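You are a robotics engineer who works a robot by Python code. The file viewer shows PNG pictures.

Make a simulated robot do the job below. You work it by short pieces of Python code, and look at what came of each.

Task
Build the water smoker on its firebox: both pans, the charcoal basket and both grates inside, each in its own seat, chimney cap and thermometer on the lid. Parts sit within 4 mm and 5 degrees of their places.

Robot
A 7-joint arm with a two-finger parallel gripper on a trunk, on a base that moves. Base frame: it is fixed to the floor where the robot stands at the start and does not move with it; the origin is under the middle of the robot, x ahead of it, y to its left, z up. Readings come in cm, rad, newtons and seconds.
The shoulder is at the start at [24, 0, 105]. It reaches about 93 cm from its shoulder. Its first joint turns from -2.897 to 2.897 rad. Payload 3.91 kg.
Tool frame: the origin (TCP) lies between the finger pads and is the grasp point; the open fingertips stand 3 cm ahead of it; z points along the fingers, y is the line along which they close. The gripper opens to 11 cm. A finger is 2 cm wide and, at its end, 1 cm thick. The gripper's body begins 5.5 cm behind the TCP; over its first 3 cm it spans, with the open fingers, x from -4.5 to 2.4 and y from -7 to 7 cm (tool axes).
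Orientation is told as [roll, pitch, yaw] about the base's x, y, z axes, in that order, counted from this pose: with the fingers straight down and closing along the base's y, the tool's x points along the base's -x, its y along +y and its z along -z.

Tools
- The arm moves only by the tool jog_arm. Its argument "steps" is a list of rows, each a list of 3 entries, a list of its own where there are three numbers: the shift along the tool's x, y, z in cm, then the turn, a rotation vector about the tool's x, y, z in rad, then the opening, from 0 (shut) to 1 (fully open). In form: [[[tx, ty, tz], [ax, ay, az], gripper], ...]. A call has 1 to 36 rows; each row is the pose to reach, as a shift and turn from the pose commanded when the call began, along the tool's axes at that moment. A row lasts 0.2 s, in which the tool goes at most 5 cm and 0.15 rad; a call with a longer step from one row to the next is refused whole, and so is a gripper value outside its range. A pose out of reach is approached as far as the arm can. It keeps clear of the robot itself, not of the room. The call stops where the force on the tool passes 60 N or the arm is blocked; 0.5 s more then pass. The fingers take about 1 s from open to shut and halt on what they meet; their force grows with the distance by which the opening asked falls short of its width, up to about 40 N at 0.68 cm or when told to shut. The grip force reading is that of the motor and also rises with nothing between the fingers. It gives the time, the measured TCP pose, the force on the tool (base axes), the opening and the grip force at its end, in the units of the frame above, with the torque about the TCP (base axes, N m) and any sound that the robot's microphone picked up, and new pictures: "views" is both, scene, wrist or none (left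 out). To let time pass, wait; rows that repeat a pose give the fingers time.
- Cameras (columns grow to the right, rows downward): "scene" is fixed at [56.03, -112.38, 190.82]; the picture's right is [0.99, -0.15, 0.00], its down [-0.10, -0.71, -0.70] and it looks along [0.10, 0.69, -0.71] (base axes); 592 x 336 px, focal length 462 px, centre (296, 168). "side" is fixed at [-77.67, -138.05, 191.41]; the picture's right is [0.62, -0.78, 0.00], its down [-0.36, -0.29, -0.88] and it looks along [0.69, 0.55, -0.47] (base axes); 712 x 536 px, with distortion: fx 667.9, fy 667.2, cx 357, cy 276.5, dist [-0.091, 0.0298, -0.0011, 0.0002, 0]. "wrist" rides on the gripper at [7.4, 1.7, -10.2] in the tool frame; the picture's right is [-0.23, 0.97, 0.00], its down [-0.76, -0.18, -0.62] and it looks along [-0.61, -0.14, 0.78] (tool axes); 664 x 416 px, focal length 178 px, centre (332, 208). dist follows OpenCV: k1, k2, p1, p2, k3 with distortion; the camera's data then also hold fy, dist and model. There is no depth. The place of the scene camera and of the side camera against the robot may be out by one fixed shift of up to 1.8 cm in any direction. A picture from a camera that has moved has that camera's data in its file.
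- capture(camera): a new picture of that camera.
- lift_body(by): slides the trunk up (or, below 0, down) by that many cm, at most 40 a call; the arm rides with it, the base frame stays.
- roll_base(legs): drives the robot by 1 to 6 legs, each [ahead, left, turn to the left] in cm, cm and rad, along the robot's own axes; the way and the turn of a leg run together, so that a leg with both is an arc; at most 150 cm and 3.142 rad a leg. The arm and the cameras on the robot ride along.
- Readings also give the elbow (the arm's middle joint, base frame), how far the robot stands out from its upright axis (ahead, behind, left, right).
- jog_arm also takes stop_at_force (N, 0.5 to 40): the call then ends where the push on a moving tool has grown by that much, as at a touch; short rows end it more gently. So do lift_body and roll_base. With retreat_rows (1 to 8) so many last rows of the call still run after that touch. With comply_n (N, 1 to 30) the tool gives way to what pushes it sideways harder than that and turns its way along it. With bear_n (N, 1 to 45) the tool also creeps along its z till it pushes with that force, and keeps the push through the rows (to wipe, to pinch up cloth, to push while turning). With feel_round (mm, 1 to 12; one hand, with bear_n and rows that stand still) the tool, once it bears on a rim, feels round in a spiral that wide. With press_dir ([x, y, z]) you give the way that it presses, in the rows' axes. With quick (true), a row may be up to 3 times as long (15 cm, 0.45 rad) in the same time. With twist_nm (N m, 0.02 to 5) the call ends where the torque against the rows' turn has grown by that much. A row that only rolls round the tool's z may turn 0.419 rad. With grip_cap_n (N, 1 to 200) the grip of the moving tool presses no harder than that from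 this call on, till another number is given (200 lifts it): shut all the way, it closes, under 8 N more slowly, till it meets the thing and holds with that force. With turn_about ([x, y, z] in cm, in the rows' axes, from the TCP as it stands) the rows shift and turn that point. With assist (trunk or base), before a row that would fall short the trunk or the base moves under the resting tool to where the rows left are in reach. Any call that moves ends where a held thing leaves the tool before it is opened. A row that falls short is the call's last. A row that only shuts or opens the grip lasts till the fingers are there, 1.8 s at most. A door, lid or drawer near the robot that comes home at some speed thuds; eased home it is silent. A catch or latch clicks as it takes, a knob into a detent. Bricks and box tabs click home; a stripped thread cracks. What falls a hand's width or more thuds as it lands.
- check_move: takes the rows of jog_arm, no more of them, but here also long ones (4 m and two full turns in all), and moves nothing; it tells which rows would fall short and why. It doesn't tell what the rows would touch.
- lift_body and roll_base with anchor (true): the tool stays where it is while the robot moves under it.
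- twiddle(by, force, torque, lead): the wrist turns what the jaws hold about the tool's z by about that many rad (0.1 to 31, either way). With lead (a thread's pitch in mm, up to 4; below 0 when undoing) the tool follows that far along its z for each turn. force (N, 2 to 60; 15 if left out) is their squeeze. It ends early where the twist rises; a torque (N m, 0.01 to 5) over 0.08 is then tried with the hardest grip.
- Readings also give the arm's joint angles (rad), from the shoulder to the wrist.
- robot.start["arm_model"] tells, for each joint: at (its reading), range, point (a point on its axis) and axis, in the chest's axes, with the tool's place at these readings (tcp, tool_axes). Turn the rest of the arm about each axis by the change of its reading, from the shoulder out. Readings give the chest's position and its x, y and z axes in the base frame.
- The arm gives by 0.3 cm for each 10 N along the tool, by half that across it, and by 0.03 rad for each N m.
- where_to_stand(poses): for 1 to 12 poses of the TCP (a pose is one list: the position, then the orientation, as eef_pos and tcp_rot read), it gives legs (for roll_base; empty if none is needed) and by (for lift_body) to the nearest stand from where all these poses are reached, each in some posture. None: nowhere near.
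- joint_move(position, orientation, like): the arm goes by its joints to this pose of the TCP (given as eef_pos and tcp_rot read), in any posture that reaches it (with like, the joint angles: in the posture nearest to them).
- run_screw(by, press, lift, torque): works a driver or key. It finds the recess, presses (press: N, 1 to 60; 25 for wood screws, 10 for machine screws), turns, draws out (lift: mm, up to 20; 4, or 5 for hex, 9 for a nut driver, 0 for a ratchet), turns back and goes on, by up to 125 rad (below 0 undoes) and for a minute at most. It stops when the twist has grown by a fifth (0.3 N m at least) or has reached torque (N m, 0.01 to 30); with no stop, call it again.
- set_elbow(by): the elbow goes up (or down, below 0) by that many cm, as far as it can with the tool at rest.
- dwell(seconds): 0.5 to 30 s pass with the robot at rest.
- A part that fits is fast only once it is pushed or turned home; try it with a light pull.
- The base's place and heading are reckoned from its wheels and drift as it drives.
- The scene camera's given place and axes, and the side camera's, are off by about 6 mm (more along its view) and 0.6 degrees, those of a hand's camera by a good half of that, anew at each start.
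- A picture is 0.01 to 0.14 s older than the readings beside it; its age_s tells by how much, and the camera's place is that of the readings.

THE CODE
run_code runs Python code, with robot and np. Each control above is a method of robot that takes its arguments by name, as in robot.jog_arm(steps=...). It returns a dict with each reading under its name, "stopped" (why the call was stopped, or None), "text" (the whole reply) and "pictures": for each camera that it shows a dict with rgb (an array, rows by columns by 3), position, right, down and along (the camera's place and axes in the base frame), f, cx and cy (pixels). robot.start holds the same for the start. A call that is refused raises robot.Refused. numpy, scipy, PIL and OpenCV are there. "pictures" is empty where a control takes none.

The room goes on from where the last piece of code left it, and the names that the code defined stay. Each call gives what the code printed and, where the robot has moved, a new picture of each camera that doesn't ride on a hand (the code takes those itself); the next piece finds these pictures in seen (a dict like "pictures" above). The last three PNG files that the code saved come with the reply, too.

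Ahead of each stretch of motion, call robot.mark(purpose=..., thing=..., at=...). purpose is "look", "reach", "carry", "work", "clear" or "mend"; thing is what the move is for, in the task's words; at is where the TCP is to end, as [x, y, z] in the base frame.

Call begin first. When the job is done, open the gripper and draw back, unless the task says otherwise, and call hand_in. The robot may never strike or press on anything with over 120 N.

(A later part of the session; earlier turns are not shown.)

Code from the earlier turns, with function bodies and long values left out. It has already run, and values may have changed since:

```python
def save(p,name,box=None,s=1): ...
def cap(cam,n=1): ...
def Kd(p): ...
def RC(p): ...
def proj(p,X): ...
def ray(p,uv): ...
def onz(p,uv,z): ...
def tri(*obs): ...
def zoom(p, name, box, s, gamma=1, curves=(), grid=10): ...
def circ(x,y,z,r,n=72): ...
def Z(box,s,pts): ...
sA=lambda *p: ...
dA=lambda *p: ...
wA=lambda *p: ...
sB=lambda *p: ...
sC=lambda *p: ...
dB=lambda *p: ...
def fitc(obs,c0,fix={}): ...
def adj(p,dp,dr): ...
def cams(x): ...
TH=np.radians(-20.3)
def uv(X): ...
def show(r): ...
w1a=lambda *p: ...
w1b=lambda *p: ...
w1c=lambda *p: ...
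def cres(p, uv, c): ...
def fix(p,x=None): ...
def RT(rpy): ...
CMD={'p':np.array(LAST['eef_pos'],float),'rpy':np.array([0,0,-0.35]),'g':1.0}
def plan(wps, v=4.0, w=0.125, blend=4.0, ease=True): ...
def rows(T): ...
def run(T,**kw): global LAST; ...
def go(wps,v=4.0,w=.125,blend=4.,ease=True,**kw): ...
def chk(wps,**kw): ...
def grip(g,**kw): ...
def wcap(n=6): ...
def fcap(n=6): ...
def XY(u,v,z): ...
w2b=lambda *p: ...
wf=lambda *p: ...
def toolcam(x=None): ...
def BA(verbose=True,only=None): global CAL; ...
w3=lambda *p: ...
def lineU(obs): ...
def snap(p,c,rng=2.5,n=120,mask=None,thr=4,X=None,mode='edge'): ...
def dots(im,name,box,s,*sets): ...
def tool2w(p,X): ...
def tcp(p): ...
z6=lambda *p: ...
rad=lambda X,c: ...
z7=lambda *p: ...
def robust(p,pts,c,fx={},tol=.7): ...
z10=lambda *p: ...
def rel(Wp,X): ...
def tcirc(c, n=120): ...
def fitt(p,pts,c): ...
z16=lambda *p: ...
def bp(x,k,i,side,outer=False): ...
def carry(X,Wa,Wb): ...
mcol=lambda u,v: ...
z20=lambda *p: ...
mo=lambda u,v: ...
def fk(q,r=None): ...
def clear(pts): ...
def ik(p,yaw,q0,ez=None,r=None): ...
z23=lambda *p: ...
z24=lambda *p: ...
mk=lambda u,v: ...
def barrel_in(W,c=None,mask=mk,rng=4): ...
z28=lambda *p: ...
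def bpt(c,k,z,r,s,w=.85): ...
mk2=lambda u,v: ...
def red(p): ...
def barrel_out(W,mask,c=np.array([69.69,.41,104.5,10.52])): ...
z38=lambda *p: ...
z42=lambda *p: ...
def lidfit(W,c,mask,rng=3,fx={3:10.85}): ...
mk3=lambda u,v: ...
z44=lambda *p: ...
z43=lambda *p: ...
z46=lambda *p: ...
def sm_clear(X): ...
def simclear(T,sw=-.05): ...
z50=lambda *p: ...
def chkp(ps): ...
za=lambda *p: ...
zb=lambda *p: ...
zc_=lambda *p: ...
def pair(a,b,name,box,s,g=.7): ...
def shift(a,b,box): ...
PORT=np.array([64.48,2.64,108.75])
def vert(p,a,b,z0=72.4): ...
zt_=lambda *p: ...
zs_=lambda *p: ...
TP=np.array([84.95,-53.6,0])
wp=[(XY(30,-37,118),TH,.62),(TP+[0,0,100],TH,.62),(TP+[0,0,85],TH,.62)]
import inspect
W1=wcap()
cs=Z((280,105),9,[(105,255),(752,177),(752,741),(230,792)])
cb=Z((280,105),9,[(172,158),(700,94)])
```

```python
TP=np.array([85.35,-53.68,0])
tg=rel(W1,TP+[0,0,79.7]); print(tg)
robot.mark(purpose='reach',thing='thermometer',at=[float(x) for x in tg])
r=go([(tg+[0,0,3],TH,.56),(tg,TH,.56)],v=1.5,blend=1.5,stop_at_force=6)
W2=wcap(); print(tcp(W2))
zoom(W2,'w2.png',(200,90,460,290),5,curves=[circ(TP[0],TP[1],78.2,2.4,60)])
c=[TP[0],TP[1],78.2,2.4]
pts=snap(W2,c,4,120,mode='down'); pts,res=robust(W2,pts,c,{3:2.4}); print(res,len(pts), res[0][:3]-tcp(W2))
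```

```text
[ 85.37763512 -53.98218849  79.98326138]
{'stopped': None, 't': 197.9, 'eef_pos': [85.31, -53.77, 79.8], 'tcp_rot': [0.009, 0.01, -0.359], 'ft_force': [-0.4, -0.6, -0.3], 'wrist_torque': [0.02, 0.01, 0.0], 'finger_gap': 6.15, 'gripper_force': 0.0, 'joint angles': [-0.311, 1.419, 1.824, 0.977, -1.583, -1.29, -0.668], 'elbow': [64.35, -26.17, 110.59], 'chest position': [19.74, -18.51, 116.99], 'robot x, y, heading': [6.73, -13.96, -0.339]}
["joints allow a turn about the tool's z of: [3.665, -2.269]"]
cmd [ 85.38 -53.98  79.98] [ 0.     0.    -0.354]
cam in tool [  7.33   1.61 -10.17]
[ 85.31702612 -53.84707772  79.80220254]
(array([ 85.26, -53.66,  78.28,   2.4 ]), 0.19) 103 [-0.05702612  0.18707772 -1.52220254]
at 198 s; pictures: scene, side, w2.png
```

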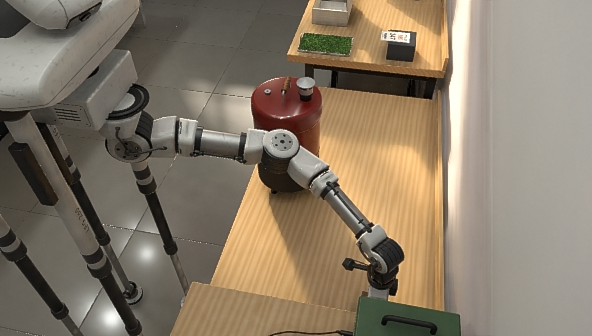

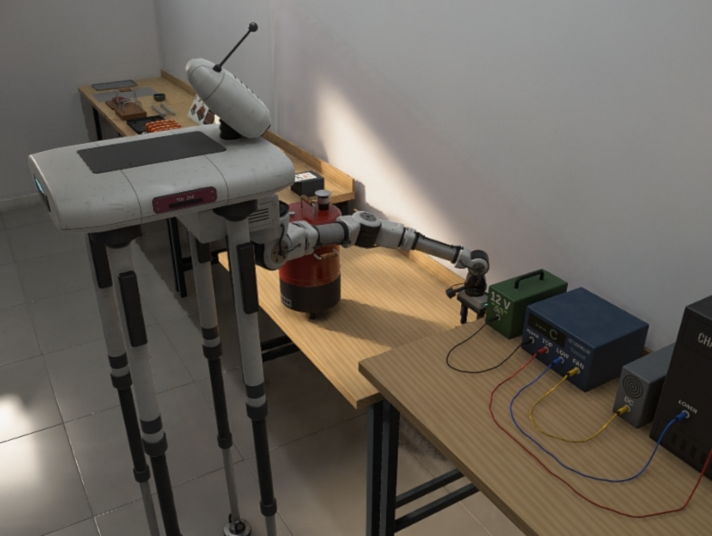

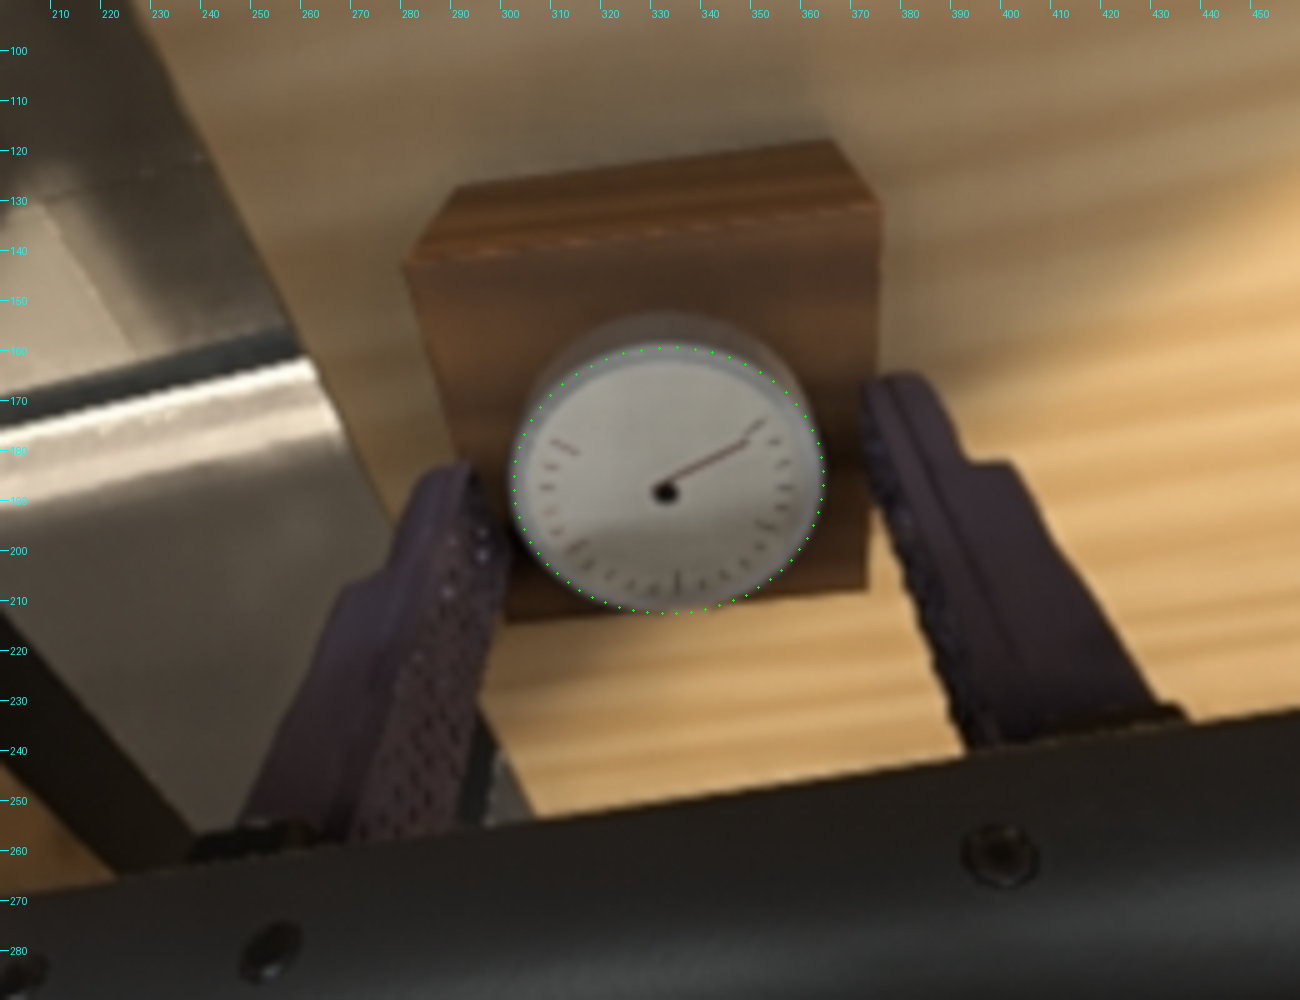

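```python
p=CMD['p']+np.array([-0.04,0.15,-0.15])
r=run(np.array([np.r_[p,CMD['rpy'],.52],np.r_[p,CMD['rpy'],0]]),grip_cap_n=25)
W3=wcap(); print(tcp(W3))
c=[TP[0],TP[1],78.2,2.4]
pts=snap(W3,c,4,120,mode='down'); pts,res=robust(W3,pts,c,{3:2.4}); print(res,len(pts), res[0][:3]-tcp(W3))
zoom(W3,'w3.png',(200,90,460,290),5,curves=[circ(*res[0],60)])
```

```text
{'stopped': None, 't': 199.1, 'eef_pos': [85.15, -53.69, 79.63], 'tcp_rot': [0.009, 0.008, -0.354], 'ft_force': [0.3, -0.2, 0.0], 'wrist_torque': [0.01, -0.04, 0.01], 'finger_gap': 4.58, 'gripper_force': 23.5, 'joint angles': [-0.314, 1.435, 1.852, 0.99, -1.607, -1.272, -0.677], 'elbow': [64.72, -26.27, 110.67], 'chest position': [19.69, -18.55, 116.77], 'robot x, y, heading': [6.73, -13.96, -0.339]}
["joints allow a turn about the tool's z of: [3.665, -2.269]"]
cmd [ 85.34 -53.83  79.83] [ 0.     0.    -0.354]
cam in tool [  7.3    1.71 -10.13]
[ 85.21636333 -53.682949    79.58673862]
(array([ 85.3 , -53.56,  78.2 ,   2.4 ]), 0.26) 102 [ 0.08363667  0.122949   -1.38673862]
at 199 s; pictures: scene, side, w3.png
```

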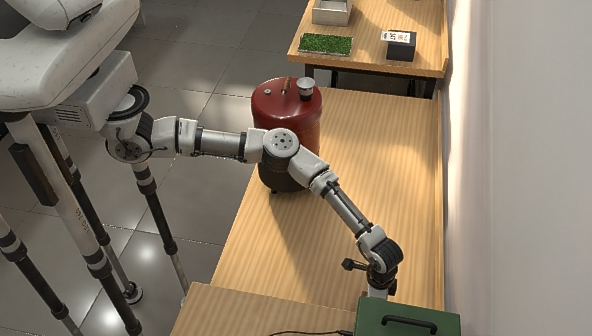

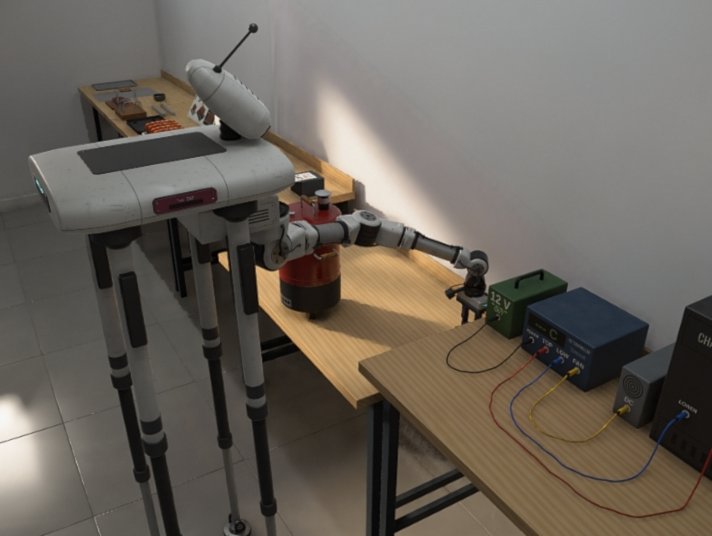

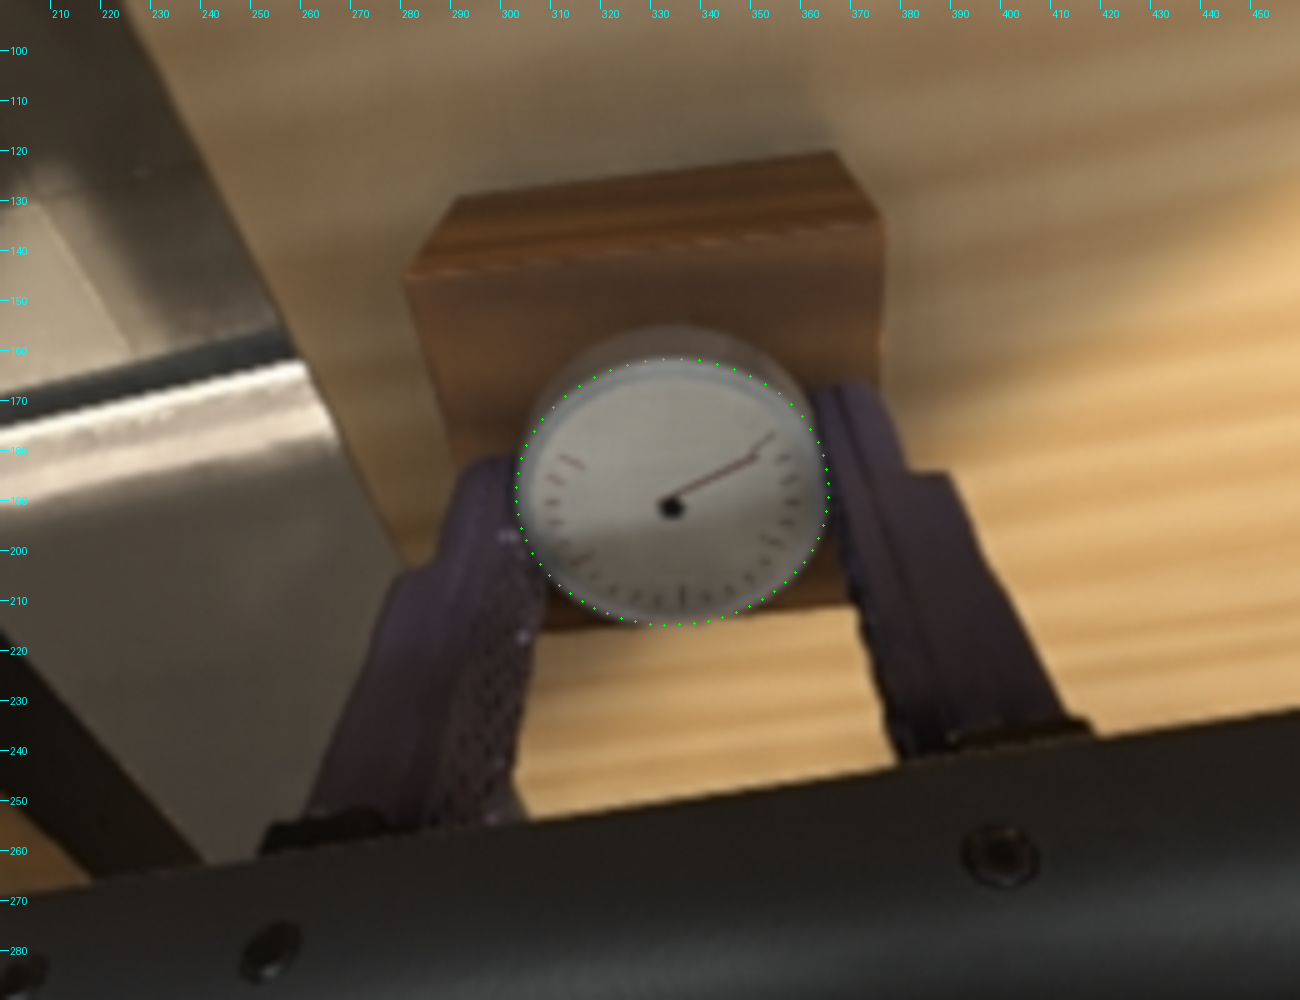

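```python
robot.mark(purpose='carry',thing='thermometer',at=[float(PORT[0]),float(PORT[1]),111.6])
p0=CMD['p'].copy()
r=go([(p0+[0,0,5.5],TH,0)],v=1.0,stop_at_force=5)
W4=wcap(); print(tcp(W4))
c=[TP[0],TP[1],78.2+CMD['p'][2]-p0[2],2.4]
pts=snap(W4,c,4,120,mode='down'); pts,res=robust(W4,pts,c,{3:2.4}); print(res,len(pts), res[0][:3]-tcp(W4))
zoom(W4,'w4.png',(260,90,410,230),7,gamma=.8,curves=[circ(*res[0],60)])
```

```text
{'stopped': None, 't': 201.9, 'eef_pos': [85.21, -53.6, 85.16], 'tcp_rot': [0.008, 0.007, -0.354], 'ft_force': [0.1, 0.5, 0.4], 'wrist_torque': [-0.02, 0.0, 0.03], 'finger_gap': 4.58, 'gripper_force': 22.6, 'joint angles': [-0.349, 1.51, 1.813, 1.065, -1.635, -1.34, -0.703], 'elbow': [65.27, -25.36, 114.07], 'chest position': [19.76, -18.41, 116.92], 'robot x, y, heading': [6.72, -13.96, -0.339]}
["joints allow a turn about the tool's z of: [3.665, -2.269]"]
cmd [ 85.34 -53.83  85.33] [ 0.     0.    -0.354]
cam in tool [  7.34   1.75 -10.07]
[ 85.25244822 -53.5360549   85.05561549]
(array([ 85.21, -53.24,  84.09,   2.4 ]), 0.24) 65 [-0.04244822  0.2960549  -0.96561549]
at 202 s; pictures: scene, side, w4.png
```

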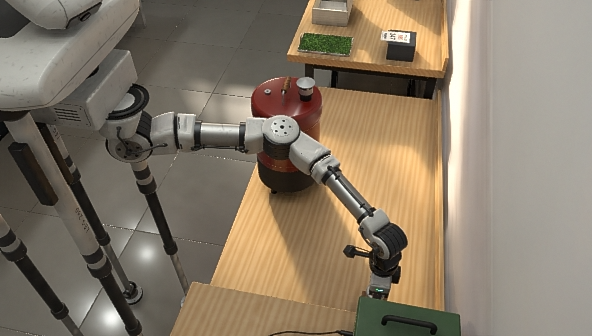

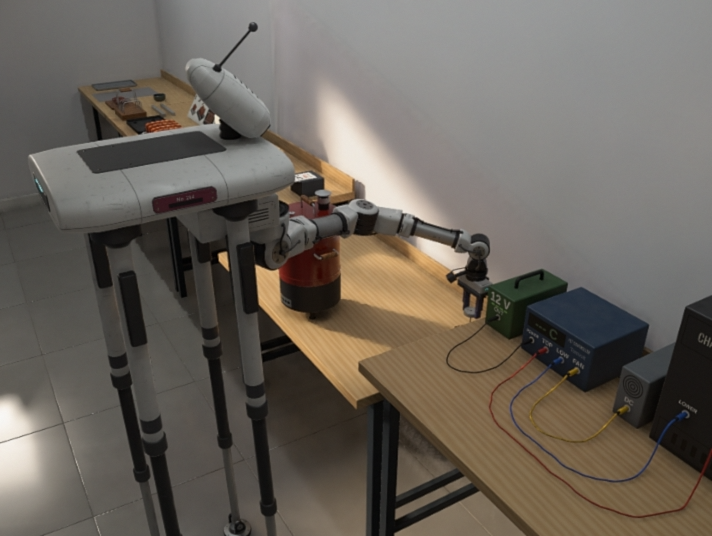

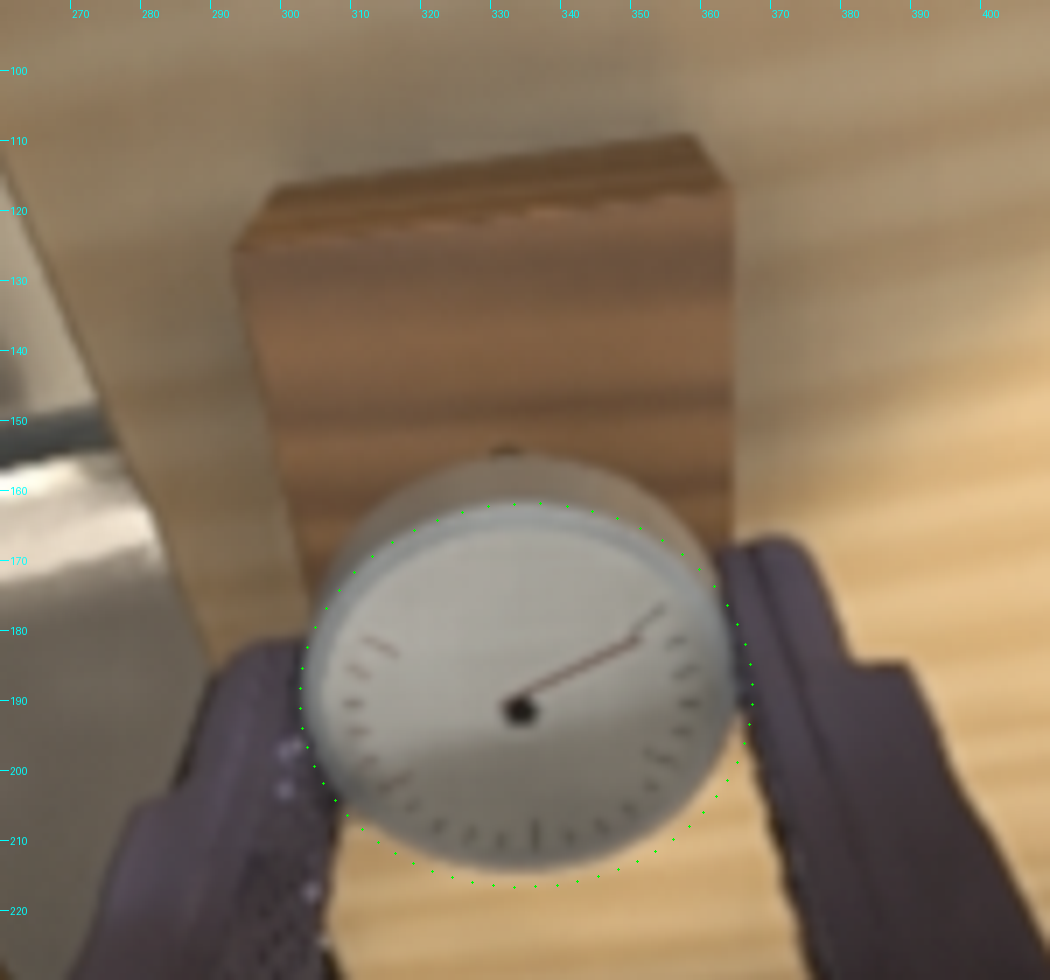

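```python
cs4=Z((260,90),7,[(231,246),(735,185)])
print(np.round(onz(W4,cs4,76.73),2), np.round(onz(W1,cs[:2],76.73),2))
print(onz(W4,Z((260,90),7,[(507,445)]),76.73))
p=CMD['p'].copy()
wp=[(np.r_[p[:2],100],TH,0),(XY(30,-37,120),TH,0),(XY(-6,-12,121),TH,0),(np.array(PORT)+[0,0,12],TH,0)]
T=plan(wp,4.,.125,[5,8,5],True); print(len(T))
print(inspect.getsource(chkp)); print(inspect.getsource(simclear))
print(chkp(T))
print(simclear(T))
```

```text
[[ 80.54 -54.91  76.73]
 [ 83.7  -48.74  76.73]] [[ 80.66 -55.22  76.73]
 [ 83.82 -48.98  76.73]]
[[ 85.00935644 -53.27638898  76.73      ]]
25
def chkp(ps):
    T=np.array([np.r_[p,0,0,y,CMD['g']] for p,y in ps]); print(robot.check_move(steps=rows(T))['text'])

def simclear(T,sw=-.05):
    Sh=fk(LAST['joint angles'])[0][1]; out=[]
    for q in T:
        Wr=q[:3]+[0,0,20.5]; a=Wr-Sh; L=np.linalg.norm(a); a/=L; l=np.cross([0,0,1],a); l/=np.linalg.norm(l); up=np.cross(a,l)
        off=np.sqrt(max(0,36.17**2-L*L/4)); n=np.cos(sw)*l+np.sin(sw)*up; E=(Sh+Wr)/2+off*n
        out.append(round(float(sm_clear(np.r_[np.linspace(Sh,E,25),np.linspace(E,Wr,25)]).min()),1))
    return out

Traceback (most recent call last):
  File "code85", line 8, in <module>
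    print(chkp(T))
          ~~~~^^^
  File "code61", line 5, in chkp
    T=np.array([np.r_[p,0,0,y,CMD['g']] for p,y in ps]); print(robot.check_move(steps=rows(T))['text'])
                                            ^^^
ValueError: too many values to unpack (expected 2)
at 202 s; pictures: none, as the robot has not moved
```

```python
print(robot.check_move(steps=rows(T))['text'])
print(simclear(T))
print(np.round(T[:,:3],1))
```

```text
every row is in reach
[14.8, 14.8, 15.2, 16.0, 16.2, 16.0, 16.0, 16.4, 16.9, 16.7, 15.8, 14.9, 14.4, 14.5, 15.0, 16.3, 18.0, 19.9, 21.7, 23.4, 24.6, 24.8, 24.6, 24.5, 24.5]
[[ 85.3 -53.8  86.6]
 [ 85.3 -53.8  89.3]
 [ 85.3 -53.8  93.2]
 [ 85.3 -53.7  97.1]
 [ 85.3 -53.1 101. ]
 [ 85.4 -51.8 104.7]
 [ 85.4 -50.3 108.3]
 [ 85.4 -48.8 111.9]
 [ 85.2 -47.  115.4]
 [ 84.2 -44.5 118.2]
 [ 82.5 -41.4 119.8]
 [ 80.4 -38.1 120.2]
 [ 78.1 -34.9 120.3]
 [ 75.9 -31.7 120.4]
 [ 73.6 -28.5 120.5]
 [ 71.4 -25.3 120.6]
 [ 69.2 -22.  120.6]
 [ 66.9 -18.8 120.7]
 [ 64.7 -15.6 120.8]
 [ 62.5 -12.4 120.9]
 [ 61.4  -8.6 120.9]
 [ 61.9  -4.8 120.9]
 [ 63.2  -1.1 120.8]
 [ 64.1   1.4 120.8]
 [ 64.5   2.6 120.8]]
at 202 s; pictures: scene, side
```

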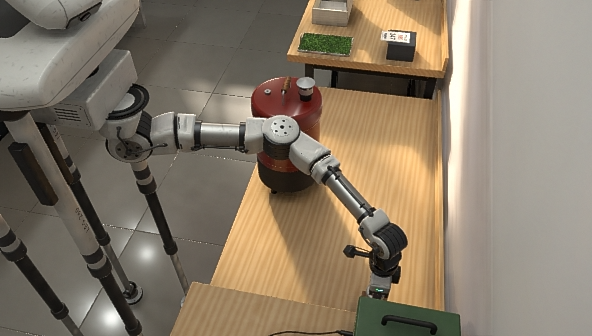

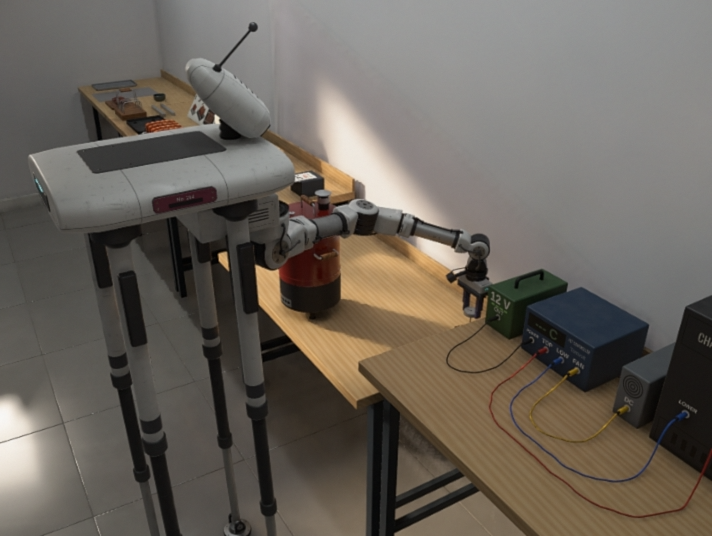

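```python
r=run(T)
W5=wcap(); print(tcp(W5))
zoom(W5,'w5.png',(260,90,410,230),7,gamma=.8,curves=[circ(PORT[0],PORT[1],PORT[2],1.0,30)])
zoom(W5,'w5f.png',(0,0,664,416),2)
S5=fcap()
print(type(S5))
sc=S5[0] if not isinstance(S5,dict) else S5['scene']
q=proj(sc,np.array([PORT]))[0]; print(q)
zoom(sc,'s5.png',(int(q[0])-40,max(0,int(q[1])-60),int(q[0])+50,int(q[1])+25),11,gamma=.8)
```

```text
{'stopped': None, 't': 207.5, 'eef_pos': [64.32, 2.63, 121.01], 'tcp_rot': [0.007, 0.006, -0.354], 'ft_force': [0.2, -0.3, -1.4], 'wrist_torque': [0.0, 0.02, -0.01], 'finger_gap': 4.58, 'gripper_force': 23.8, 'joint angles': [-1.941, 1.904, 1.161, 1.833, -2.009, -1.859, -0.01], 'elbow': [31.31, 12.14, 130.16], 'chest position': [19.65, -18.47, 116.93], 'robot x, y, heading': [6.73, -13.96, -0.339]}
["joints allow a turn about the tool's z of: [2.967, -0.175]"]
cmd [ 64.48   2.64 120.75] [ 0.     0.    -0.354]
cam in tool [  7.23   1.71 -10.12]
[ 64.44852388   2.61084431 120.95451279]
<class 'tuple'>
[267.94296393  86.46632187]
at 207 s; pictures: scene, side, w5.png, w5f.png, s5.png
```

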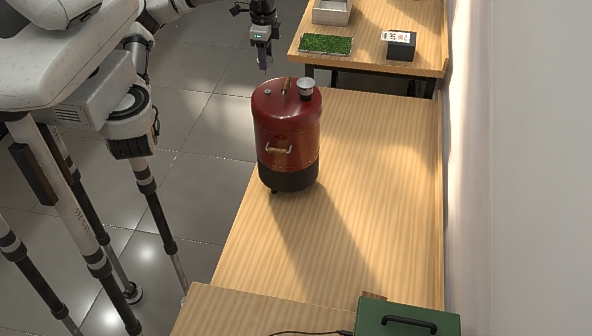

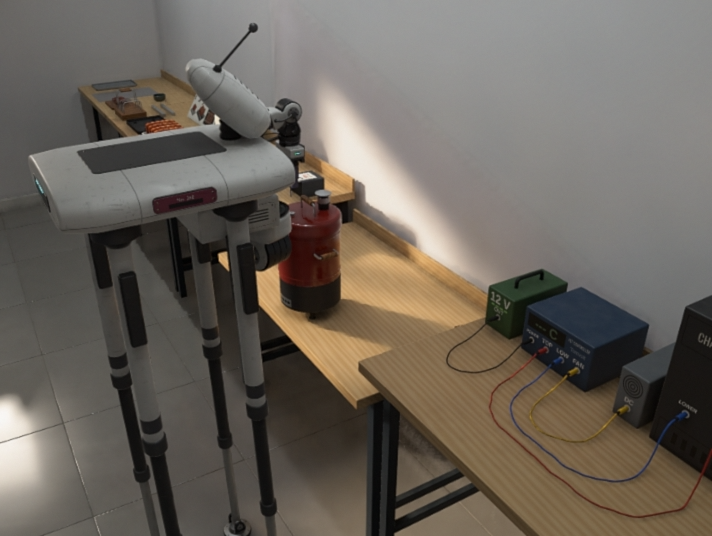

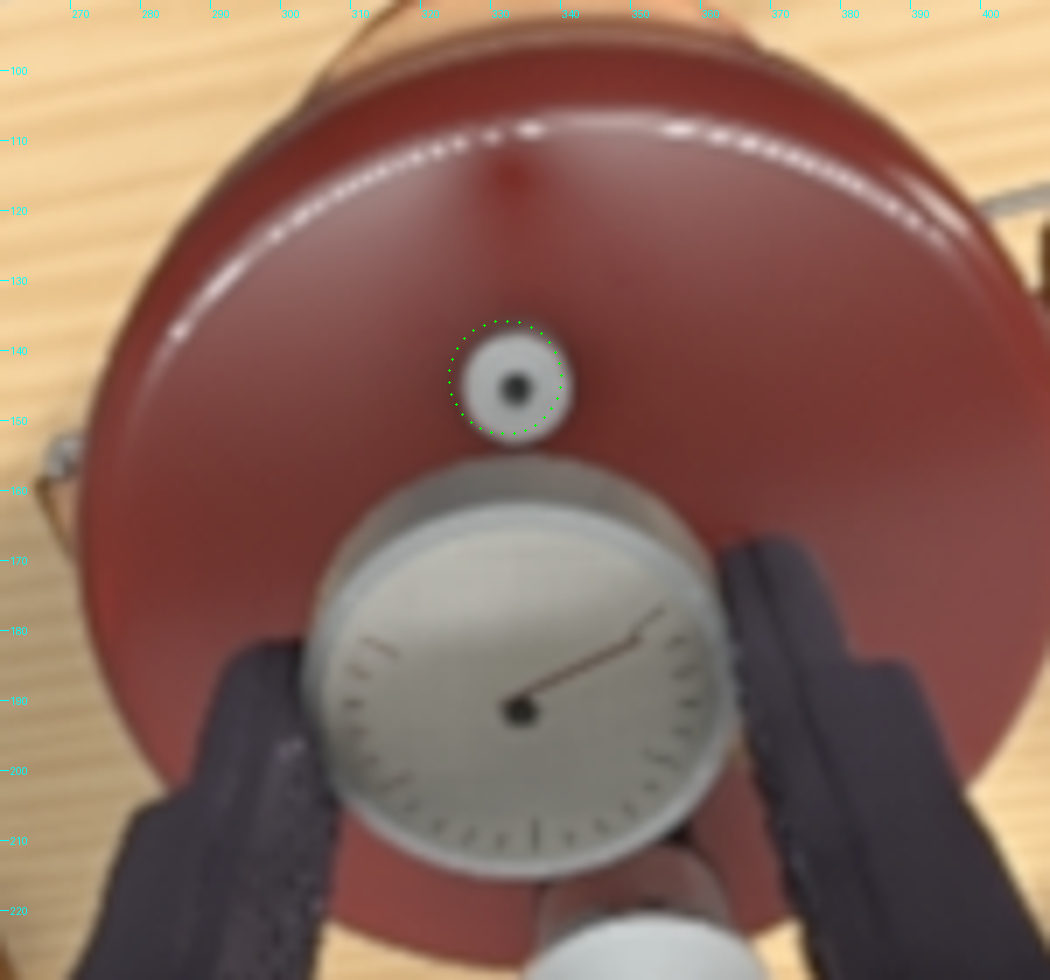

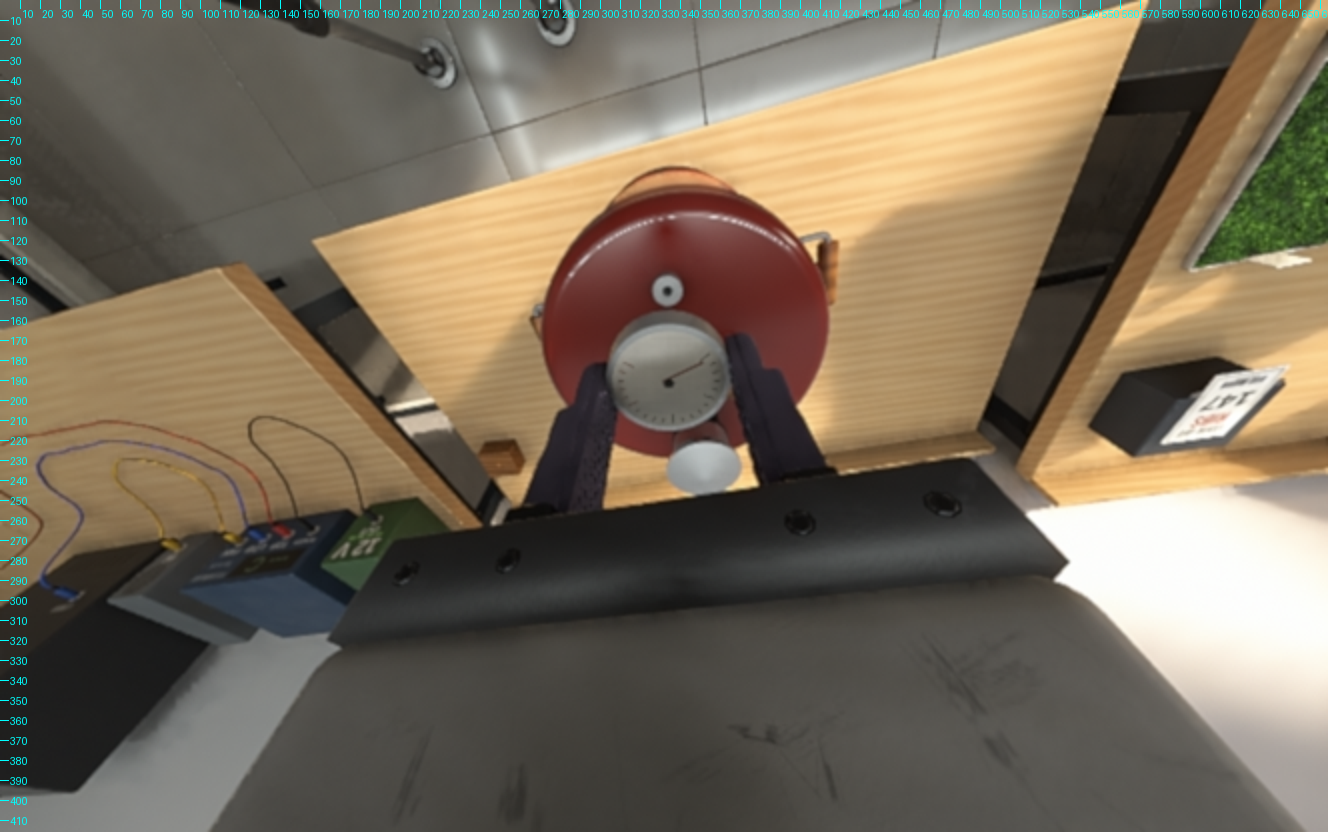

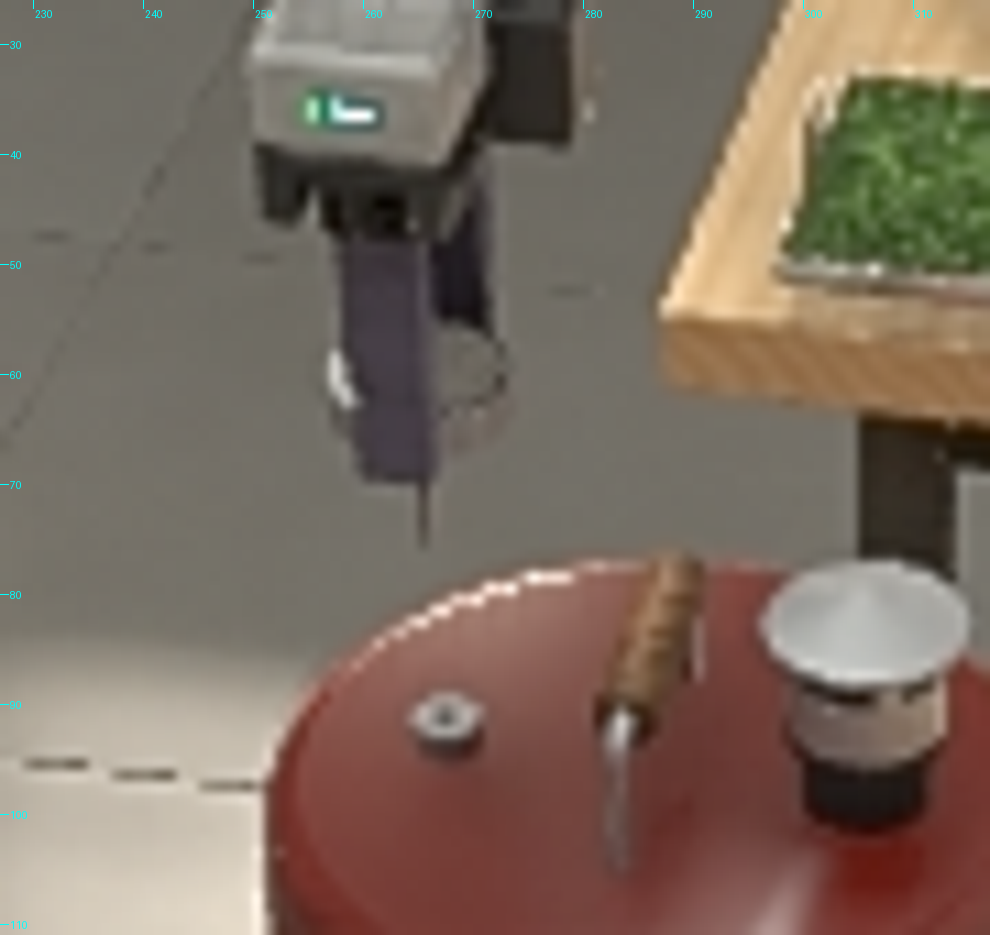

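```python
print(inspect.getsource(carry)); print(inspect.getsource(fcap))
def centroid(p,c,r):
    im=p['rgb'].astype(float).sum(2); yy,xx=np.mgrid[:im.shape[0],:im.shape[1]]
    m=np.hypot(xx+.5-c[0],yy+.5-c[1])<r
    w=np.clip(np.percentile(im[m],70)-im,0,None)*m
    return np.array([(w*(xx+.5)).sum(),(w*(yy+.5)).sum()])/w.sum()
h=centroid(W5,(333.7,145.4),5); print('hole px',h)
for W in (W3,W4,W5): print('hub',centroid(W,(334.3,191.4),4))
c=[*onz(W5,h,108.75)[0],1.0]
pts=snap(W5,c,2,60,mode='down'); pts,res=robust(W5,pts,c,{2:108.75}); print(res)
pts,res=robust(W5,pts,c,{3:1.0}); print(res)
for z in (108.5,108.75,109.0,109.25): print(np.round(onz(W5,h,z),2))
d3=np.array([85.3,-53.56,78.2])
D5=carry(d3,W3,W5); tip5=carry(d3-[0,0,5.7],W3,W5)
print('dial',np.round(D5,2),'tip',np.round(tip5,2))
# check on the block's hole in W4
print('W4 axis at block top',np.round(carry(d3-[0,0,1.47+5.5],W3,W4),2))
scf=fix(sc)
print(proj(scf,np.array([PORT,D5,tip5])), proj(sc,np.array([PORT,D5,tip5])))
print(Z((227,26),11,[(446,717),(424,548),(418,372)]))
```

```text
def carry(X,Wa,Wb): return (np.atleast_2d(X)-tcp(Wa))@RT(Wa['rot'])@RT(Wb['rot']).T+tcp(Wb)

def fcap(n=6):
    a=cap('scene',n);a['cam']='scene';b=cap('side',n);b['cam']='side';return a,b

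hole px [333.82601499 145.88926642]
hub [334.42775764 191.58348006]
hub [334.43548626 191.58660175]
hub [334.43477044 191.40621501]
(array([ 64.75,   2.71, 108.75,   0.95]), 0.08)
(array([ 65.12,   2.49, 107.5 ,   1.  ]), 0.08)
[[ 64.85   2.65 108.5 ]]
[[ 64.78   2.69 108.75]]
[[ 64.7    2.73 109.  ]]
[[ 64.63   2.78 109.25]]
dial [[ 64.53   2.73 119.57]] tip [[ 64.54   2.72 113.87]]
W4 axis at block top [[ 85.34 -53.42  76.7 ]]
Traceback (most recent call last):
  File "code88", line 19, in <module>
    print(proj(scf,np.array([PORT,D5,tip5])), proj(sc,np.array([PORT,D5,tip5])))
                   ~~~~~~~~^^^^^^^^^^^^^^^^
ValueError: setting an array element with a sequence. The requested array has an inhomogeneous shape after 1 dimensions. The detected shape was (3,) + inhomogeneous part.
at 207 s; pictures: none, as the robot has not moved
```

```python
D5=D5.ravel(); tip5=tip5.ravel()
sc=fcap(16)[0]; scf=fix(sc)
print(proj(scf,np.array([[64.78,2.69,108.75],D5,tip5])))
im=sc['rgb'].astype(float).sum(2)
for y in range(69,78):
    row=im[y,261:270]; w=np.clip(np.median(im[y,268:274])-row,0,None); print(y+.5,np.round(row),round((w*(np.arange(261,270)+.5)).sum()/max(w.sum(),1),2))
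# boss bright centroid
b=sc['rgb'][86:96,262:273,2].astype(float); w=np.clip(b-90,0,None); yy,xx=np.mgrid[86:96,262:273]
pc=np.array([(w*(xx+.5)).sum(),(w*(yy+.5)).sum()])/w.sum(); print('boss',pc)
print(np.round(b))
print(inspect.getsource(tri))
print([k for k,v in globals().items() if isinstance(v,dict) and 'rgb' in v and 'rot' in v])
```

```text
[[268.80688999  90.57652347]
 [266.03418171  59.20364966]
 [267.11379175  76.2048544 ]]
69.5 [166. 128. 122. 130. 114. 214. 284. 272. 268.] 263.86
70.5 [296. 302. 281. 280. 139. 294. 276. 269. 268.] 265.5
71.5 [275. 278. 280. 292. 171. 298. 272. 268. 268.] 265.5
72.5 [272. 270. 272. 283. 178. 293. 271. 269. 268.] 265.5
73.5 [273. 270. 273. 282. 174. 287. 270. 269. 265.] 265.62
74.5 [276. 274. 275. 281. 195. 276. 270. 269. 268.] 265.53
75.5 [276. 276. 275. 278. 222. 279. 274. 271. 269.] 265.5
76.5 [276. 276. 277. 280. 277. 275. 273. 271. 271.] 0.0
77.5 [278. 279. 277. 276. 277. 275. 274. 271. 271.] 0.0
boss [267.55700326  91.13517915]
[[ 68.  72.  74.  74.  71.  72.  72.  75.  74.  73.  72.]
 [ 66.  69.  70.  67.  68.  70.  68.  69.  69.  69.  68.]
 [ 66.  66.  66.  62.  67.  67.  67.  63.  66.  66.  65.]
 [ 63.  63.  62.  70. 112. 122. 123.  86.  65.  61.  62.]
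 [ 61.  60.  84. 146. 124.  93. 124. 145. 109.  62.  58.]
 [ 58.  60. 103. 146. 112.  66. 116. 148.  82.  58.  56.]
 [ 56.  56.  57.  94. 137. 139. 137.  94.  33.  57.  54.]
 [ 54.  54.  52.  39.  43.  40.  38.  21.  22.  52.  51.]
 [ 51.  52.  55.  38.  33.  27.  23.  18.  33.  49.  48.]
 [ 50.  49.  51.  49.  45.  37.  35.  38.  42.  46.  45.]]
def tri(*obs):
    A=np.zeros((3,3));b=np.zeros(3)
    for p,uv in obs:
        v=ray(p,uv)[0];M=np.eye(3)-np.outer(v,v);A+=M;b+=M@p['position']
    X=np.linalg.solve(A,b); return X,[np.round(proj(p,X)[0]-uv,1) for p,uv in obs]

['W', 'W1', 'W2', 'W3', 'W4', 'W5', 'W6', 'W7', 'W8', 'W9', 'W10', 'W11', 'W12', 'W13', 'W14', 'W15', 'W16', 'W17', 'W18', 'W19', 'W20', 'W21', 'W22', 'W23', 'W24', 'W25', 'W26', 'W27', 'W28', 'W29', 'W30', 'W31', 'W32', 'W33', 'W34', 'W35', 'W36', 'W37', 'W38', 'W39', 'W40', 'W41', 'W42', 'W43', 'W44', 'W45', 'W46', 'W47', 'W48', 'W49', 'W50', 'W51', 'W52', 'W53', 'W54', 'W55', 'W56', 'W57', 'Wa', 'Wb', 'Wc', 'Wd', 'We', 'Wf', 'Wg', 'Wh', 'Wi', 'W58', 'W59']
at 207 s; pictures: none, as the robot has not moved
```

```python
p=CMD['p']+np.array([0.26,-0.05,-2.6])
r=go([(p,TH,0)],v=1.5)
T6=wcap(10); print(tcp(T6))
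h6=proj(T6,np.array([[64.78,2.69,108.75]]))[0]; h6=centroid(T6,h6,4); h6=centroid(T6,h6,3.5); print(h6)
for z in (108.5,108.75,109.0): print(np.round(onz(T6,h6,z),2))
print('tip',np.round(carry(d3-[0,0,5.4],W3,T6),2), 'hub',centroid(T6,(334.3,191.4),4))
ax=carry(d3-[0,0,5.4],W3,T6)[0]
zoom(T6,'w6.png',(305,130,365,175),18,gamma=.8,curves=[circ(ax[0],ax[1],108.75,0.95,30),circ(ax[0],ax[1],108.75,0.2,12)])
sc=fcap(16)[0]
zoom(sc,'s6.png',(245,55,295,105),18,gamma=.8)
im=sc['rgb'].astype(float).sum(2)
for y in range(76,88): print(y+.5,np.round(im[y,262:272]))
```

```text
{'stopped': None, 't': 208.5, 'eef_pos': [64.67, 2.82, 118.5], 'tcp_rot': [0.007, 0.007, -0.355], 'ft_force': [0.4, 0.3, 0.2], 'wrist_torque': [0.03, 0.01, 0.0], 'finger_gap': 4.58, 'gripper_force': 23.3, 'joint angles': [-1.937, 1.866, 1.194, 1.871, -1.967, -1.831, -0.026], 'elbow': [31.57, 12.4, 128.68], 'chest position': [19.65, -18.47, 116.93], 'robot x, y, heading': [6.73, -13.96, -0.339]}
["joints allow a turn about the tool's z of: [2.967, -0.349]"]
cmd [ 64.74   2.59 118.15] [ 0.     0.    -0.354]
cam in tool [  7.12   1.46 -10.03]
[ 64.81489027   2.52811335 118.35721913]
[332.85254337 150.44413408]
[[ 64.8    2.69 108.5 ]]
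[[ 64.72   2.74 108.75]]
[[ 64.65   2.79 109.  ]]
tip [[ 64.9    2.64 111.57]] hub [334.42996506 191.39486697]
76.5 [116. 118. 119. 122. 122. 105. 204. 288. 277. 272.]
77.5 [276. 248. 191. 162. 164. 109. 258. 285. 269. 262.]
78.5 [287. 294. 298. 304. 293. 197. 271. 268. 250. 291.]
79.5 [276. 277. 282. 284. 286. 175. 281. 266. 359. 684.]
80.5 [276. 273. 269. 260. 298. 216. 608. 588. 690. 385.]
81.5 [269. 261. 274. 295. 585. 217. 342. 351. 369. 315.]
82.5 [268. 326. 538. 578. 382. 231. 313. 339. 334. 323.]
83.5 [397. 502. 333. 328. 319. 323. 322. 329. 325. 310.]
84.5 [309. 311. 296. 303. 310. 317. 302. 310. 309. 304.]
85.5 [273. 290. 295. 298. 298. 298. 298. 299. 298. 291.]
86.5 [273. 285. 288. 287. 277. 280. 280. 284. 282. 279.]
87.5 [265. 274. 276. 264. 264. 270. 264. 265. 265. 268.]
at 209 s; pictures: scene, side, w6.png, s6.png
```

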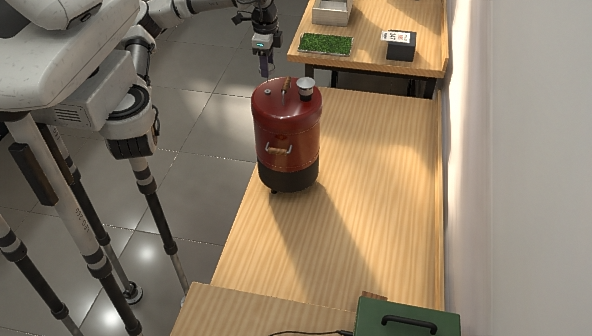

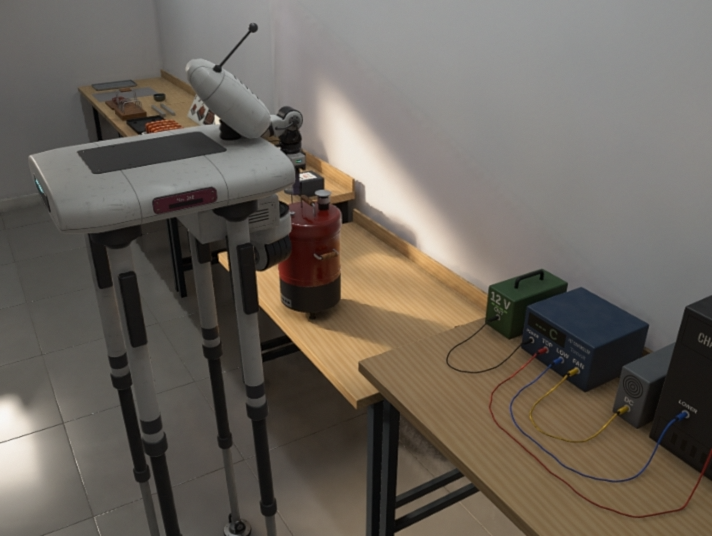

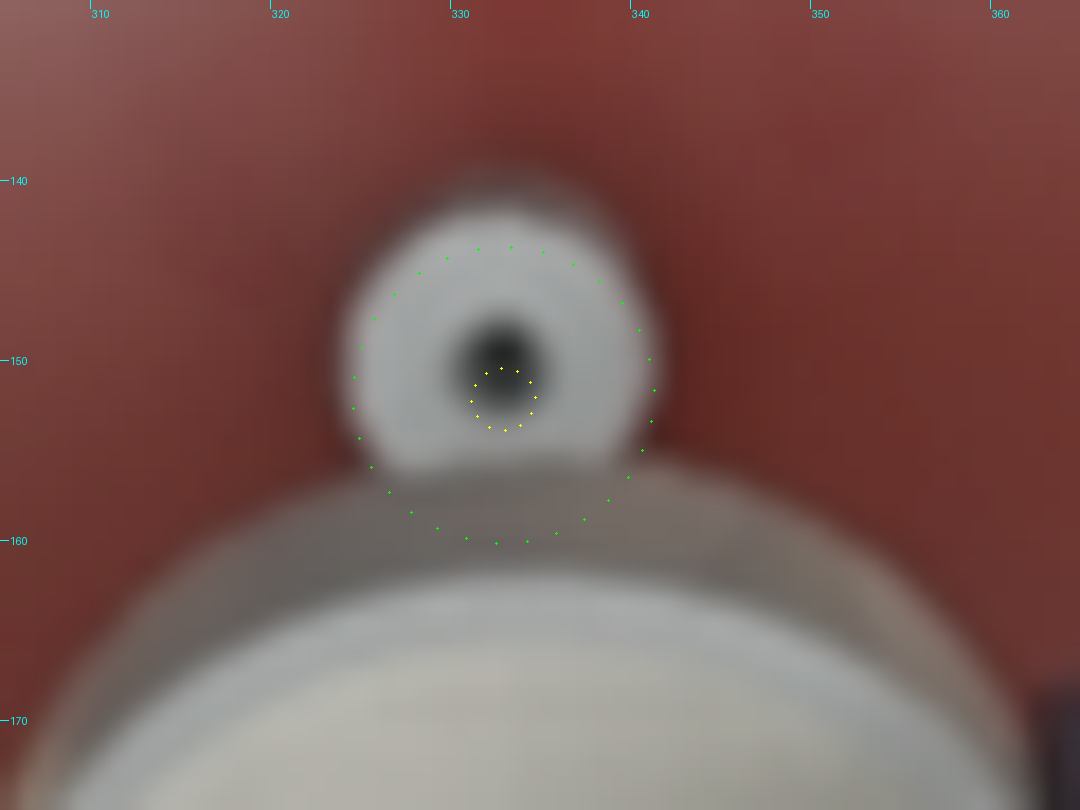

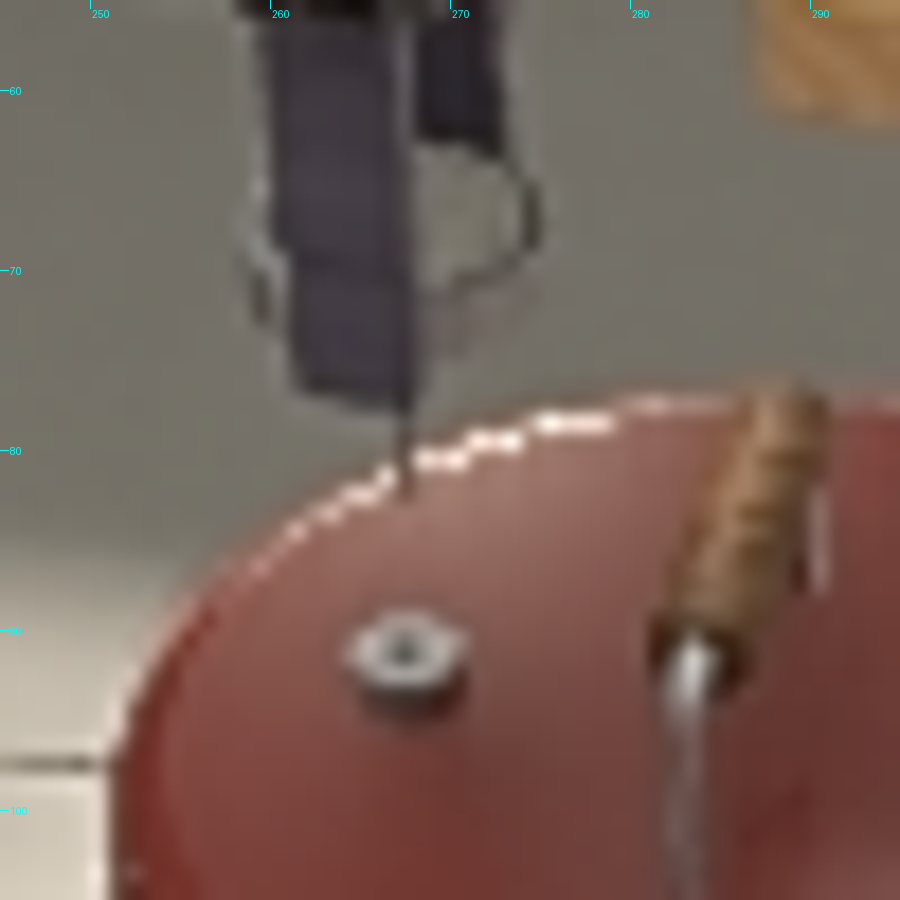

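```python
p0=CMD['p'].copy()
dz=np.r_[np.linspace(0.4,2.3,5),np.linspace(2.3,3.35,8)[1:],np.linspace(3.35,6.3,8)[1:],np.linspace(6.3,7.3,8)[1:]]
T=np.array([np.r_[p0+np.array([-0.15,0.08,0])*min(1,d/1.3)-[0,0,d],CMD['rpy'],0] for d in dz])
r=run(T,stop_at_force=3)
print(r['text'])
T7=wcap(10); print(tcp(T7),'hub',centroid(T7,(334.3,191.4),4))
zoom(T7,'w7.png',(200,70,460,290),5,gamma=.8)
sc=fcap(10)[0]
zoom(sc,'s7.png',(245,60,295,110),18,gamma=.8)
```

```text
RESYNC
{'stopped': "stopped in row 17: the force on the tool changed by as much as was asked; the commanded pose now lies on the row's line, as far along as the tool got", 't': 212.3, 'eef_pos': [64.43, 2.66, 114.14], 'tcp_rot': [0.01, 0.006, -0.353], 'ft_force': [-0.9, 0.5, -0.2], 'wrist_torque': [0.03, -0.01, 0.01], 'finger_gap': 4.58, 'gripper_force': 24.0, 'joint angles': [-1.955, 1.803, 1.255, 1.943, -1.899, -1.777, -0.044], 'elbow': [31.19, 12.92, 126.1], 'chest position': [19.73, -18.45, 117.05], 'robot x, y, heading': [6.72, -13.96, -0.339]}
["joints allow a turn about the tool's z of: [2.967, -1.047]", "stopped in row 17: the force on the tool changed by as much as was asked; the commanded pose now lies on the row's line, as far along as the tool got"]
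cmd [ 64.43   2.66 114.14] [ 0.     0.    -0.354]
t: 212.3
eef_pos: [64.43, 2.66, 114.14]
tcp_rot: [0.01, 0.006, -0.353]
ft_force: [-0.9, 0.5, -0.2]
wrist_torque: [0.03, -0.01, 0.01]
finger_gap: 4.58
gripper_force: 24.0
joint angles: [-1.955, 1.803, 1.255, 1.943, -1.899, -1.777, -0.044]
elbow: [31.19, 12.92, 126.1]
joints allow a turn about the tool's z of: [2.967, -1.047]
trunk travel left (down, up): [-68.5, -0.3]
robot x, y, heading: [6.72, -13.96, -0.339]
stands out: [53.7, 34.0, 41.9, 34.0]
chest position: [19.73, -18.45, 117.05]
chest axes: [[0.9425, -0.3343, 0.0], [0.3343, 0.9425, 0.0], [0.0, 0.0, 1.0]]
stopped in row 17: the force on the tool changed by as much as was asked; the commanded pose now lies on the row's line, as far along as the tool got
cam in tool [  7.24   1.74 -10.05]
[ 64.56309515   2.67581267 114.01973239] hub [334.4457588  191.45643393]
at 212 s; pictures: scene, side, w7.png, s7.png
```

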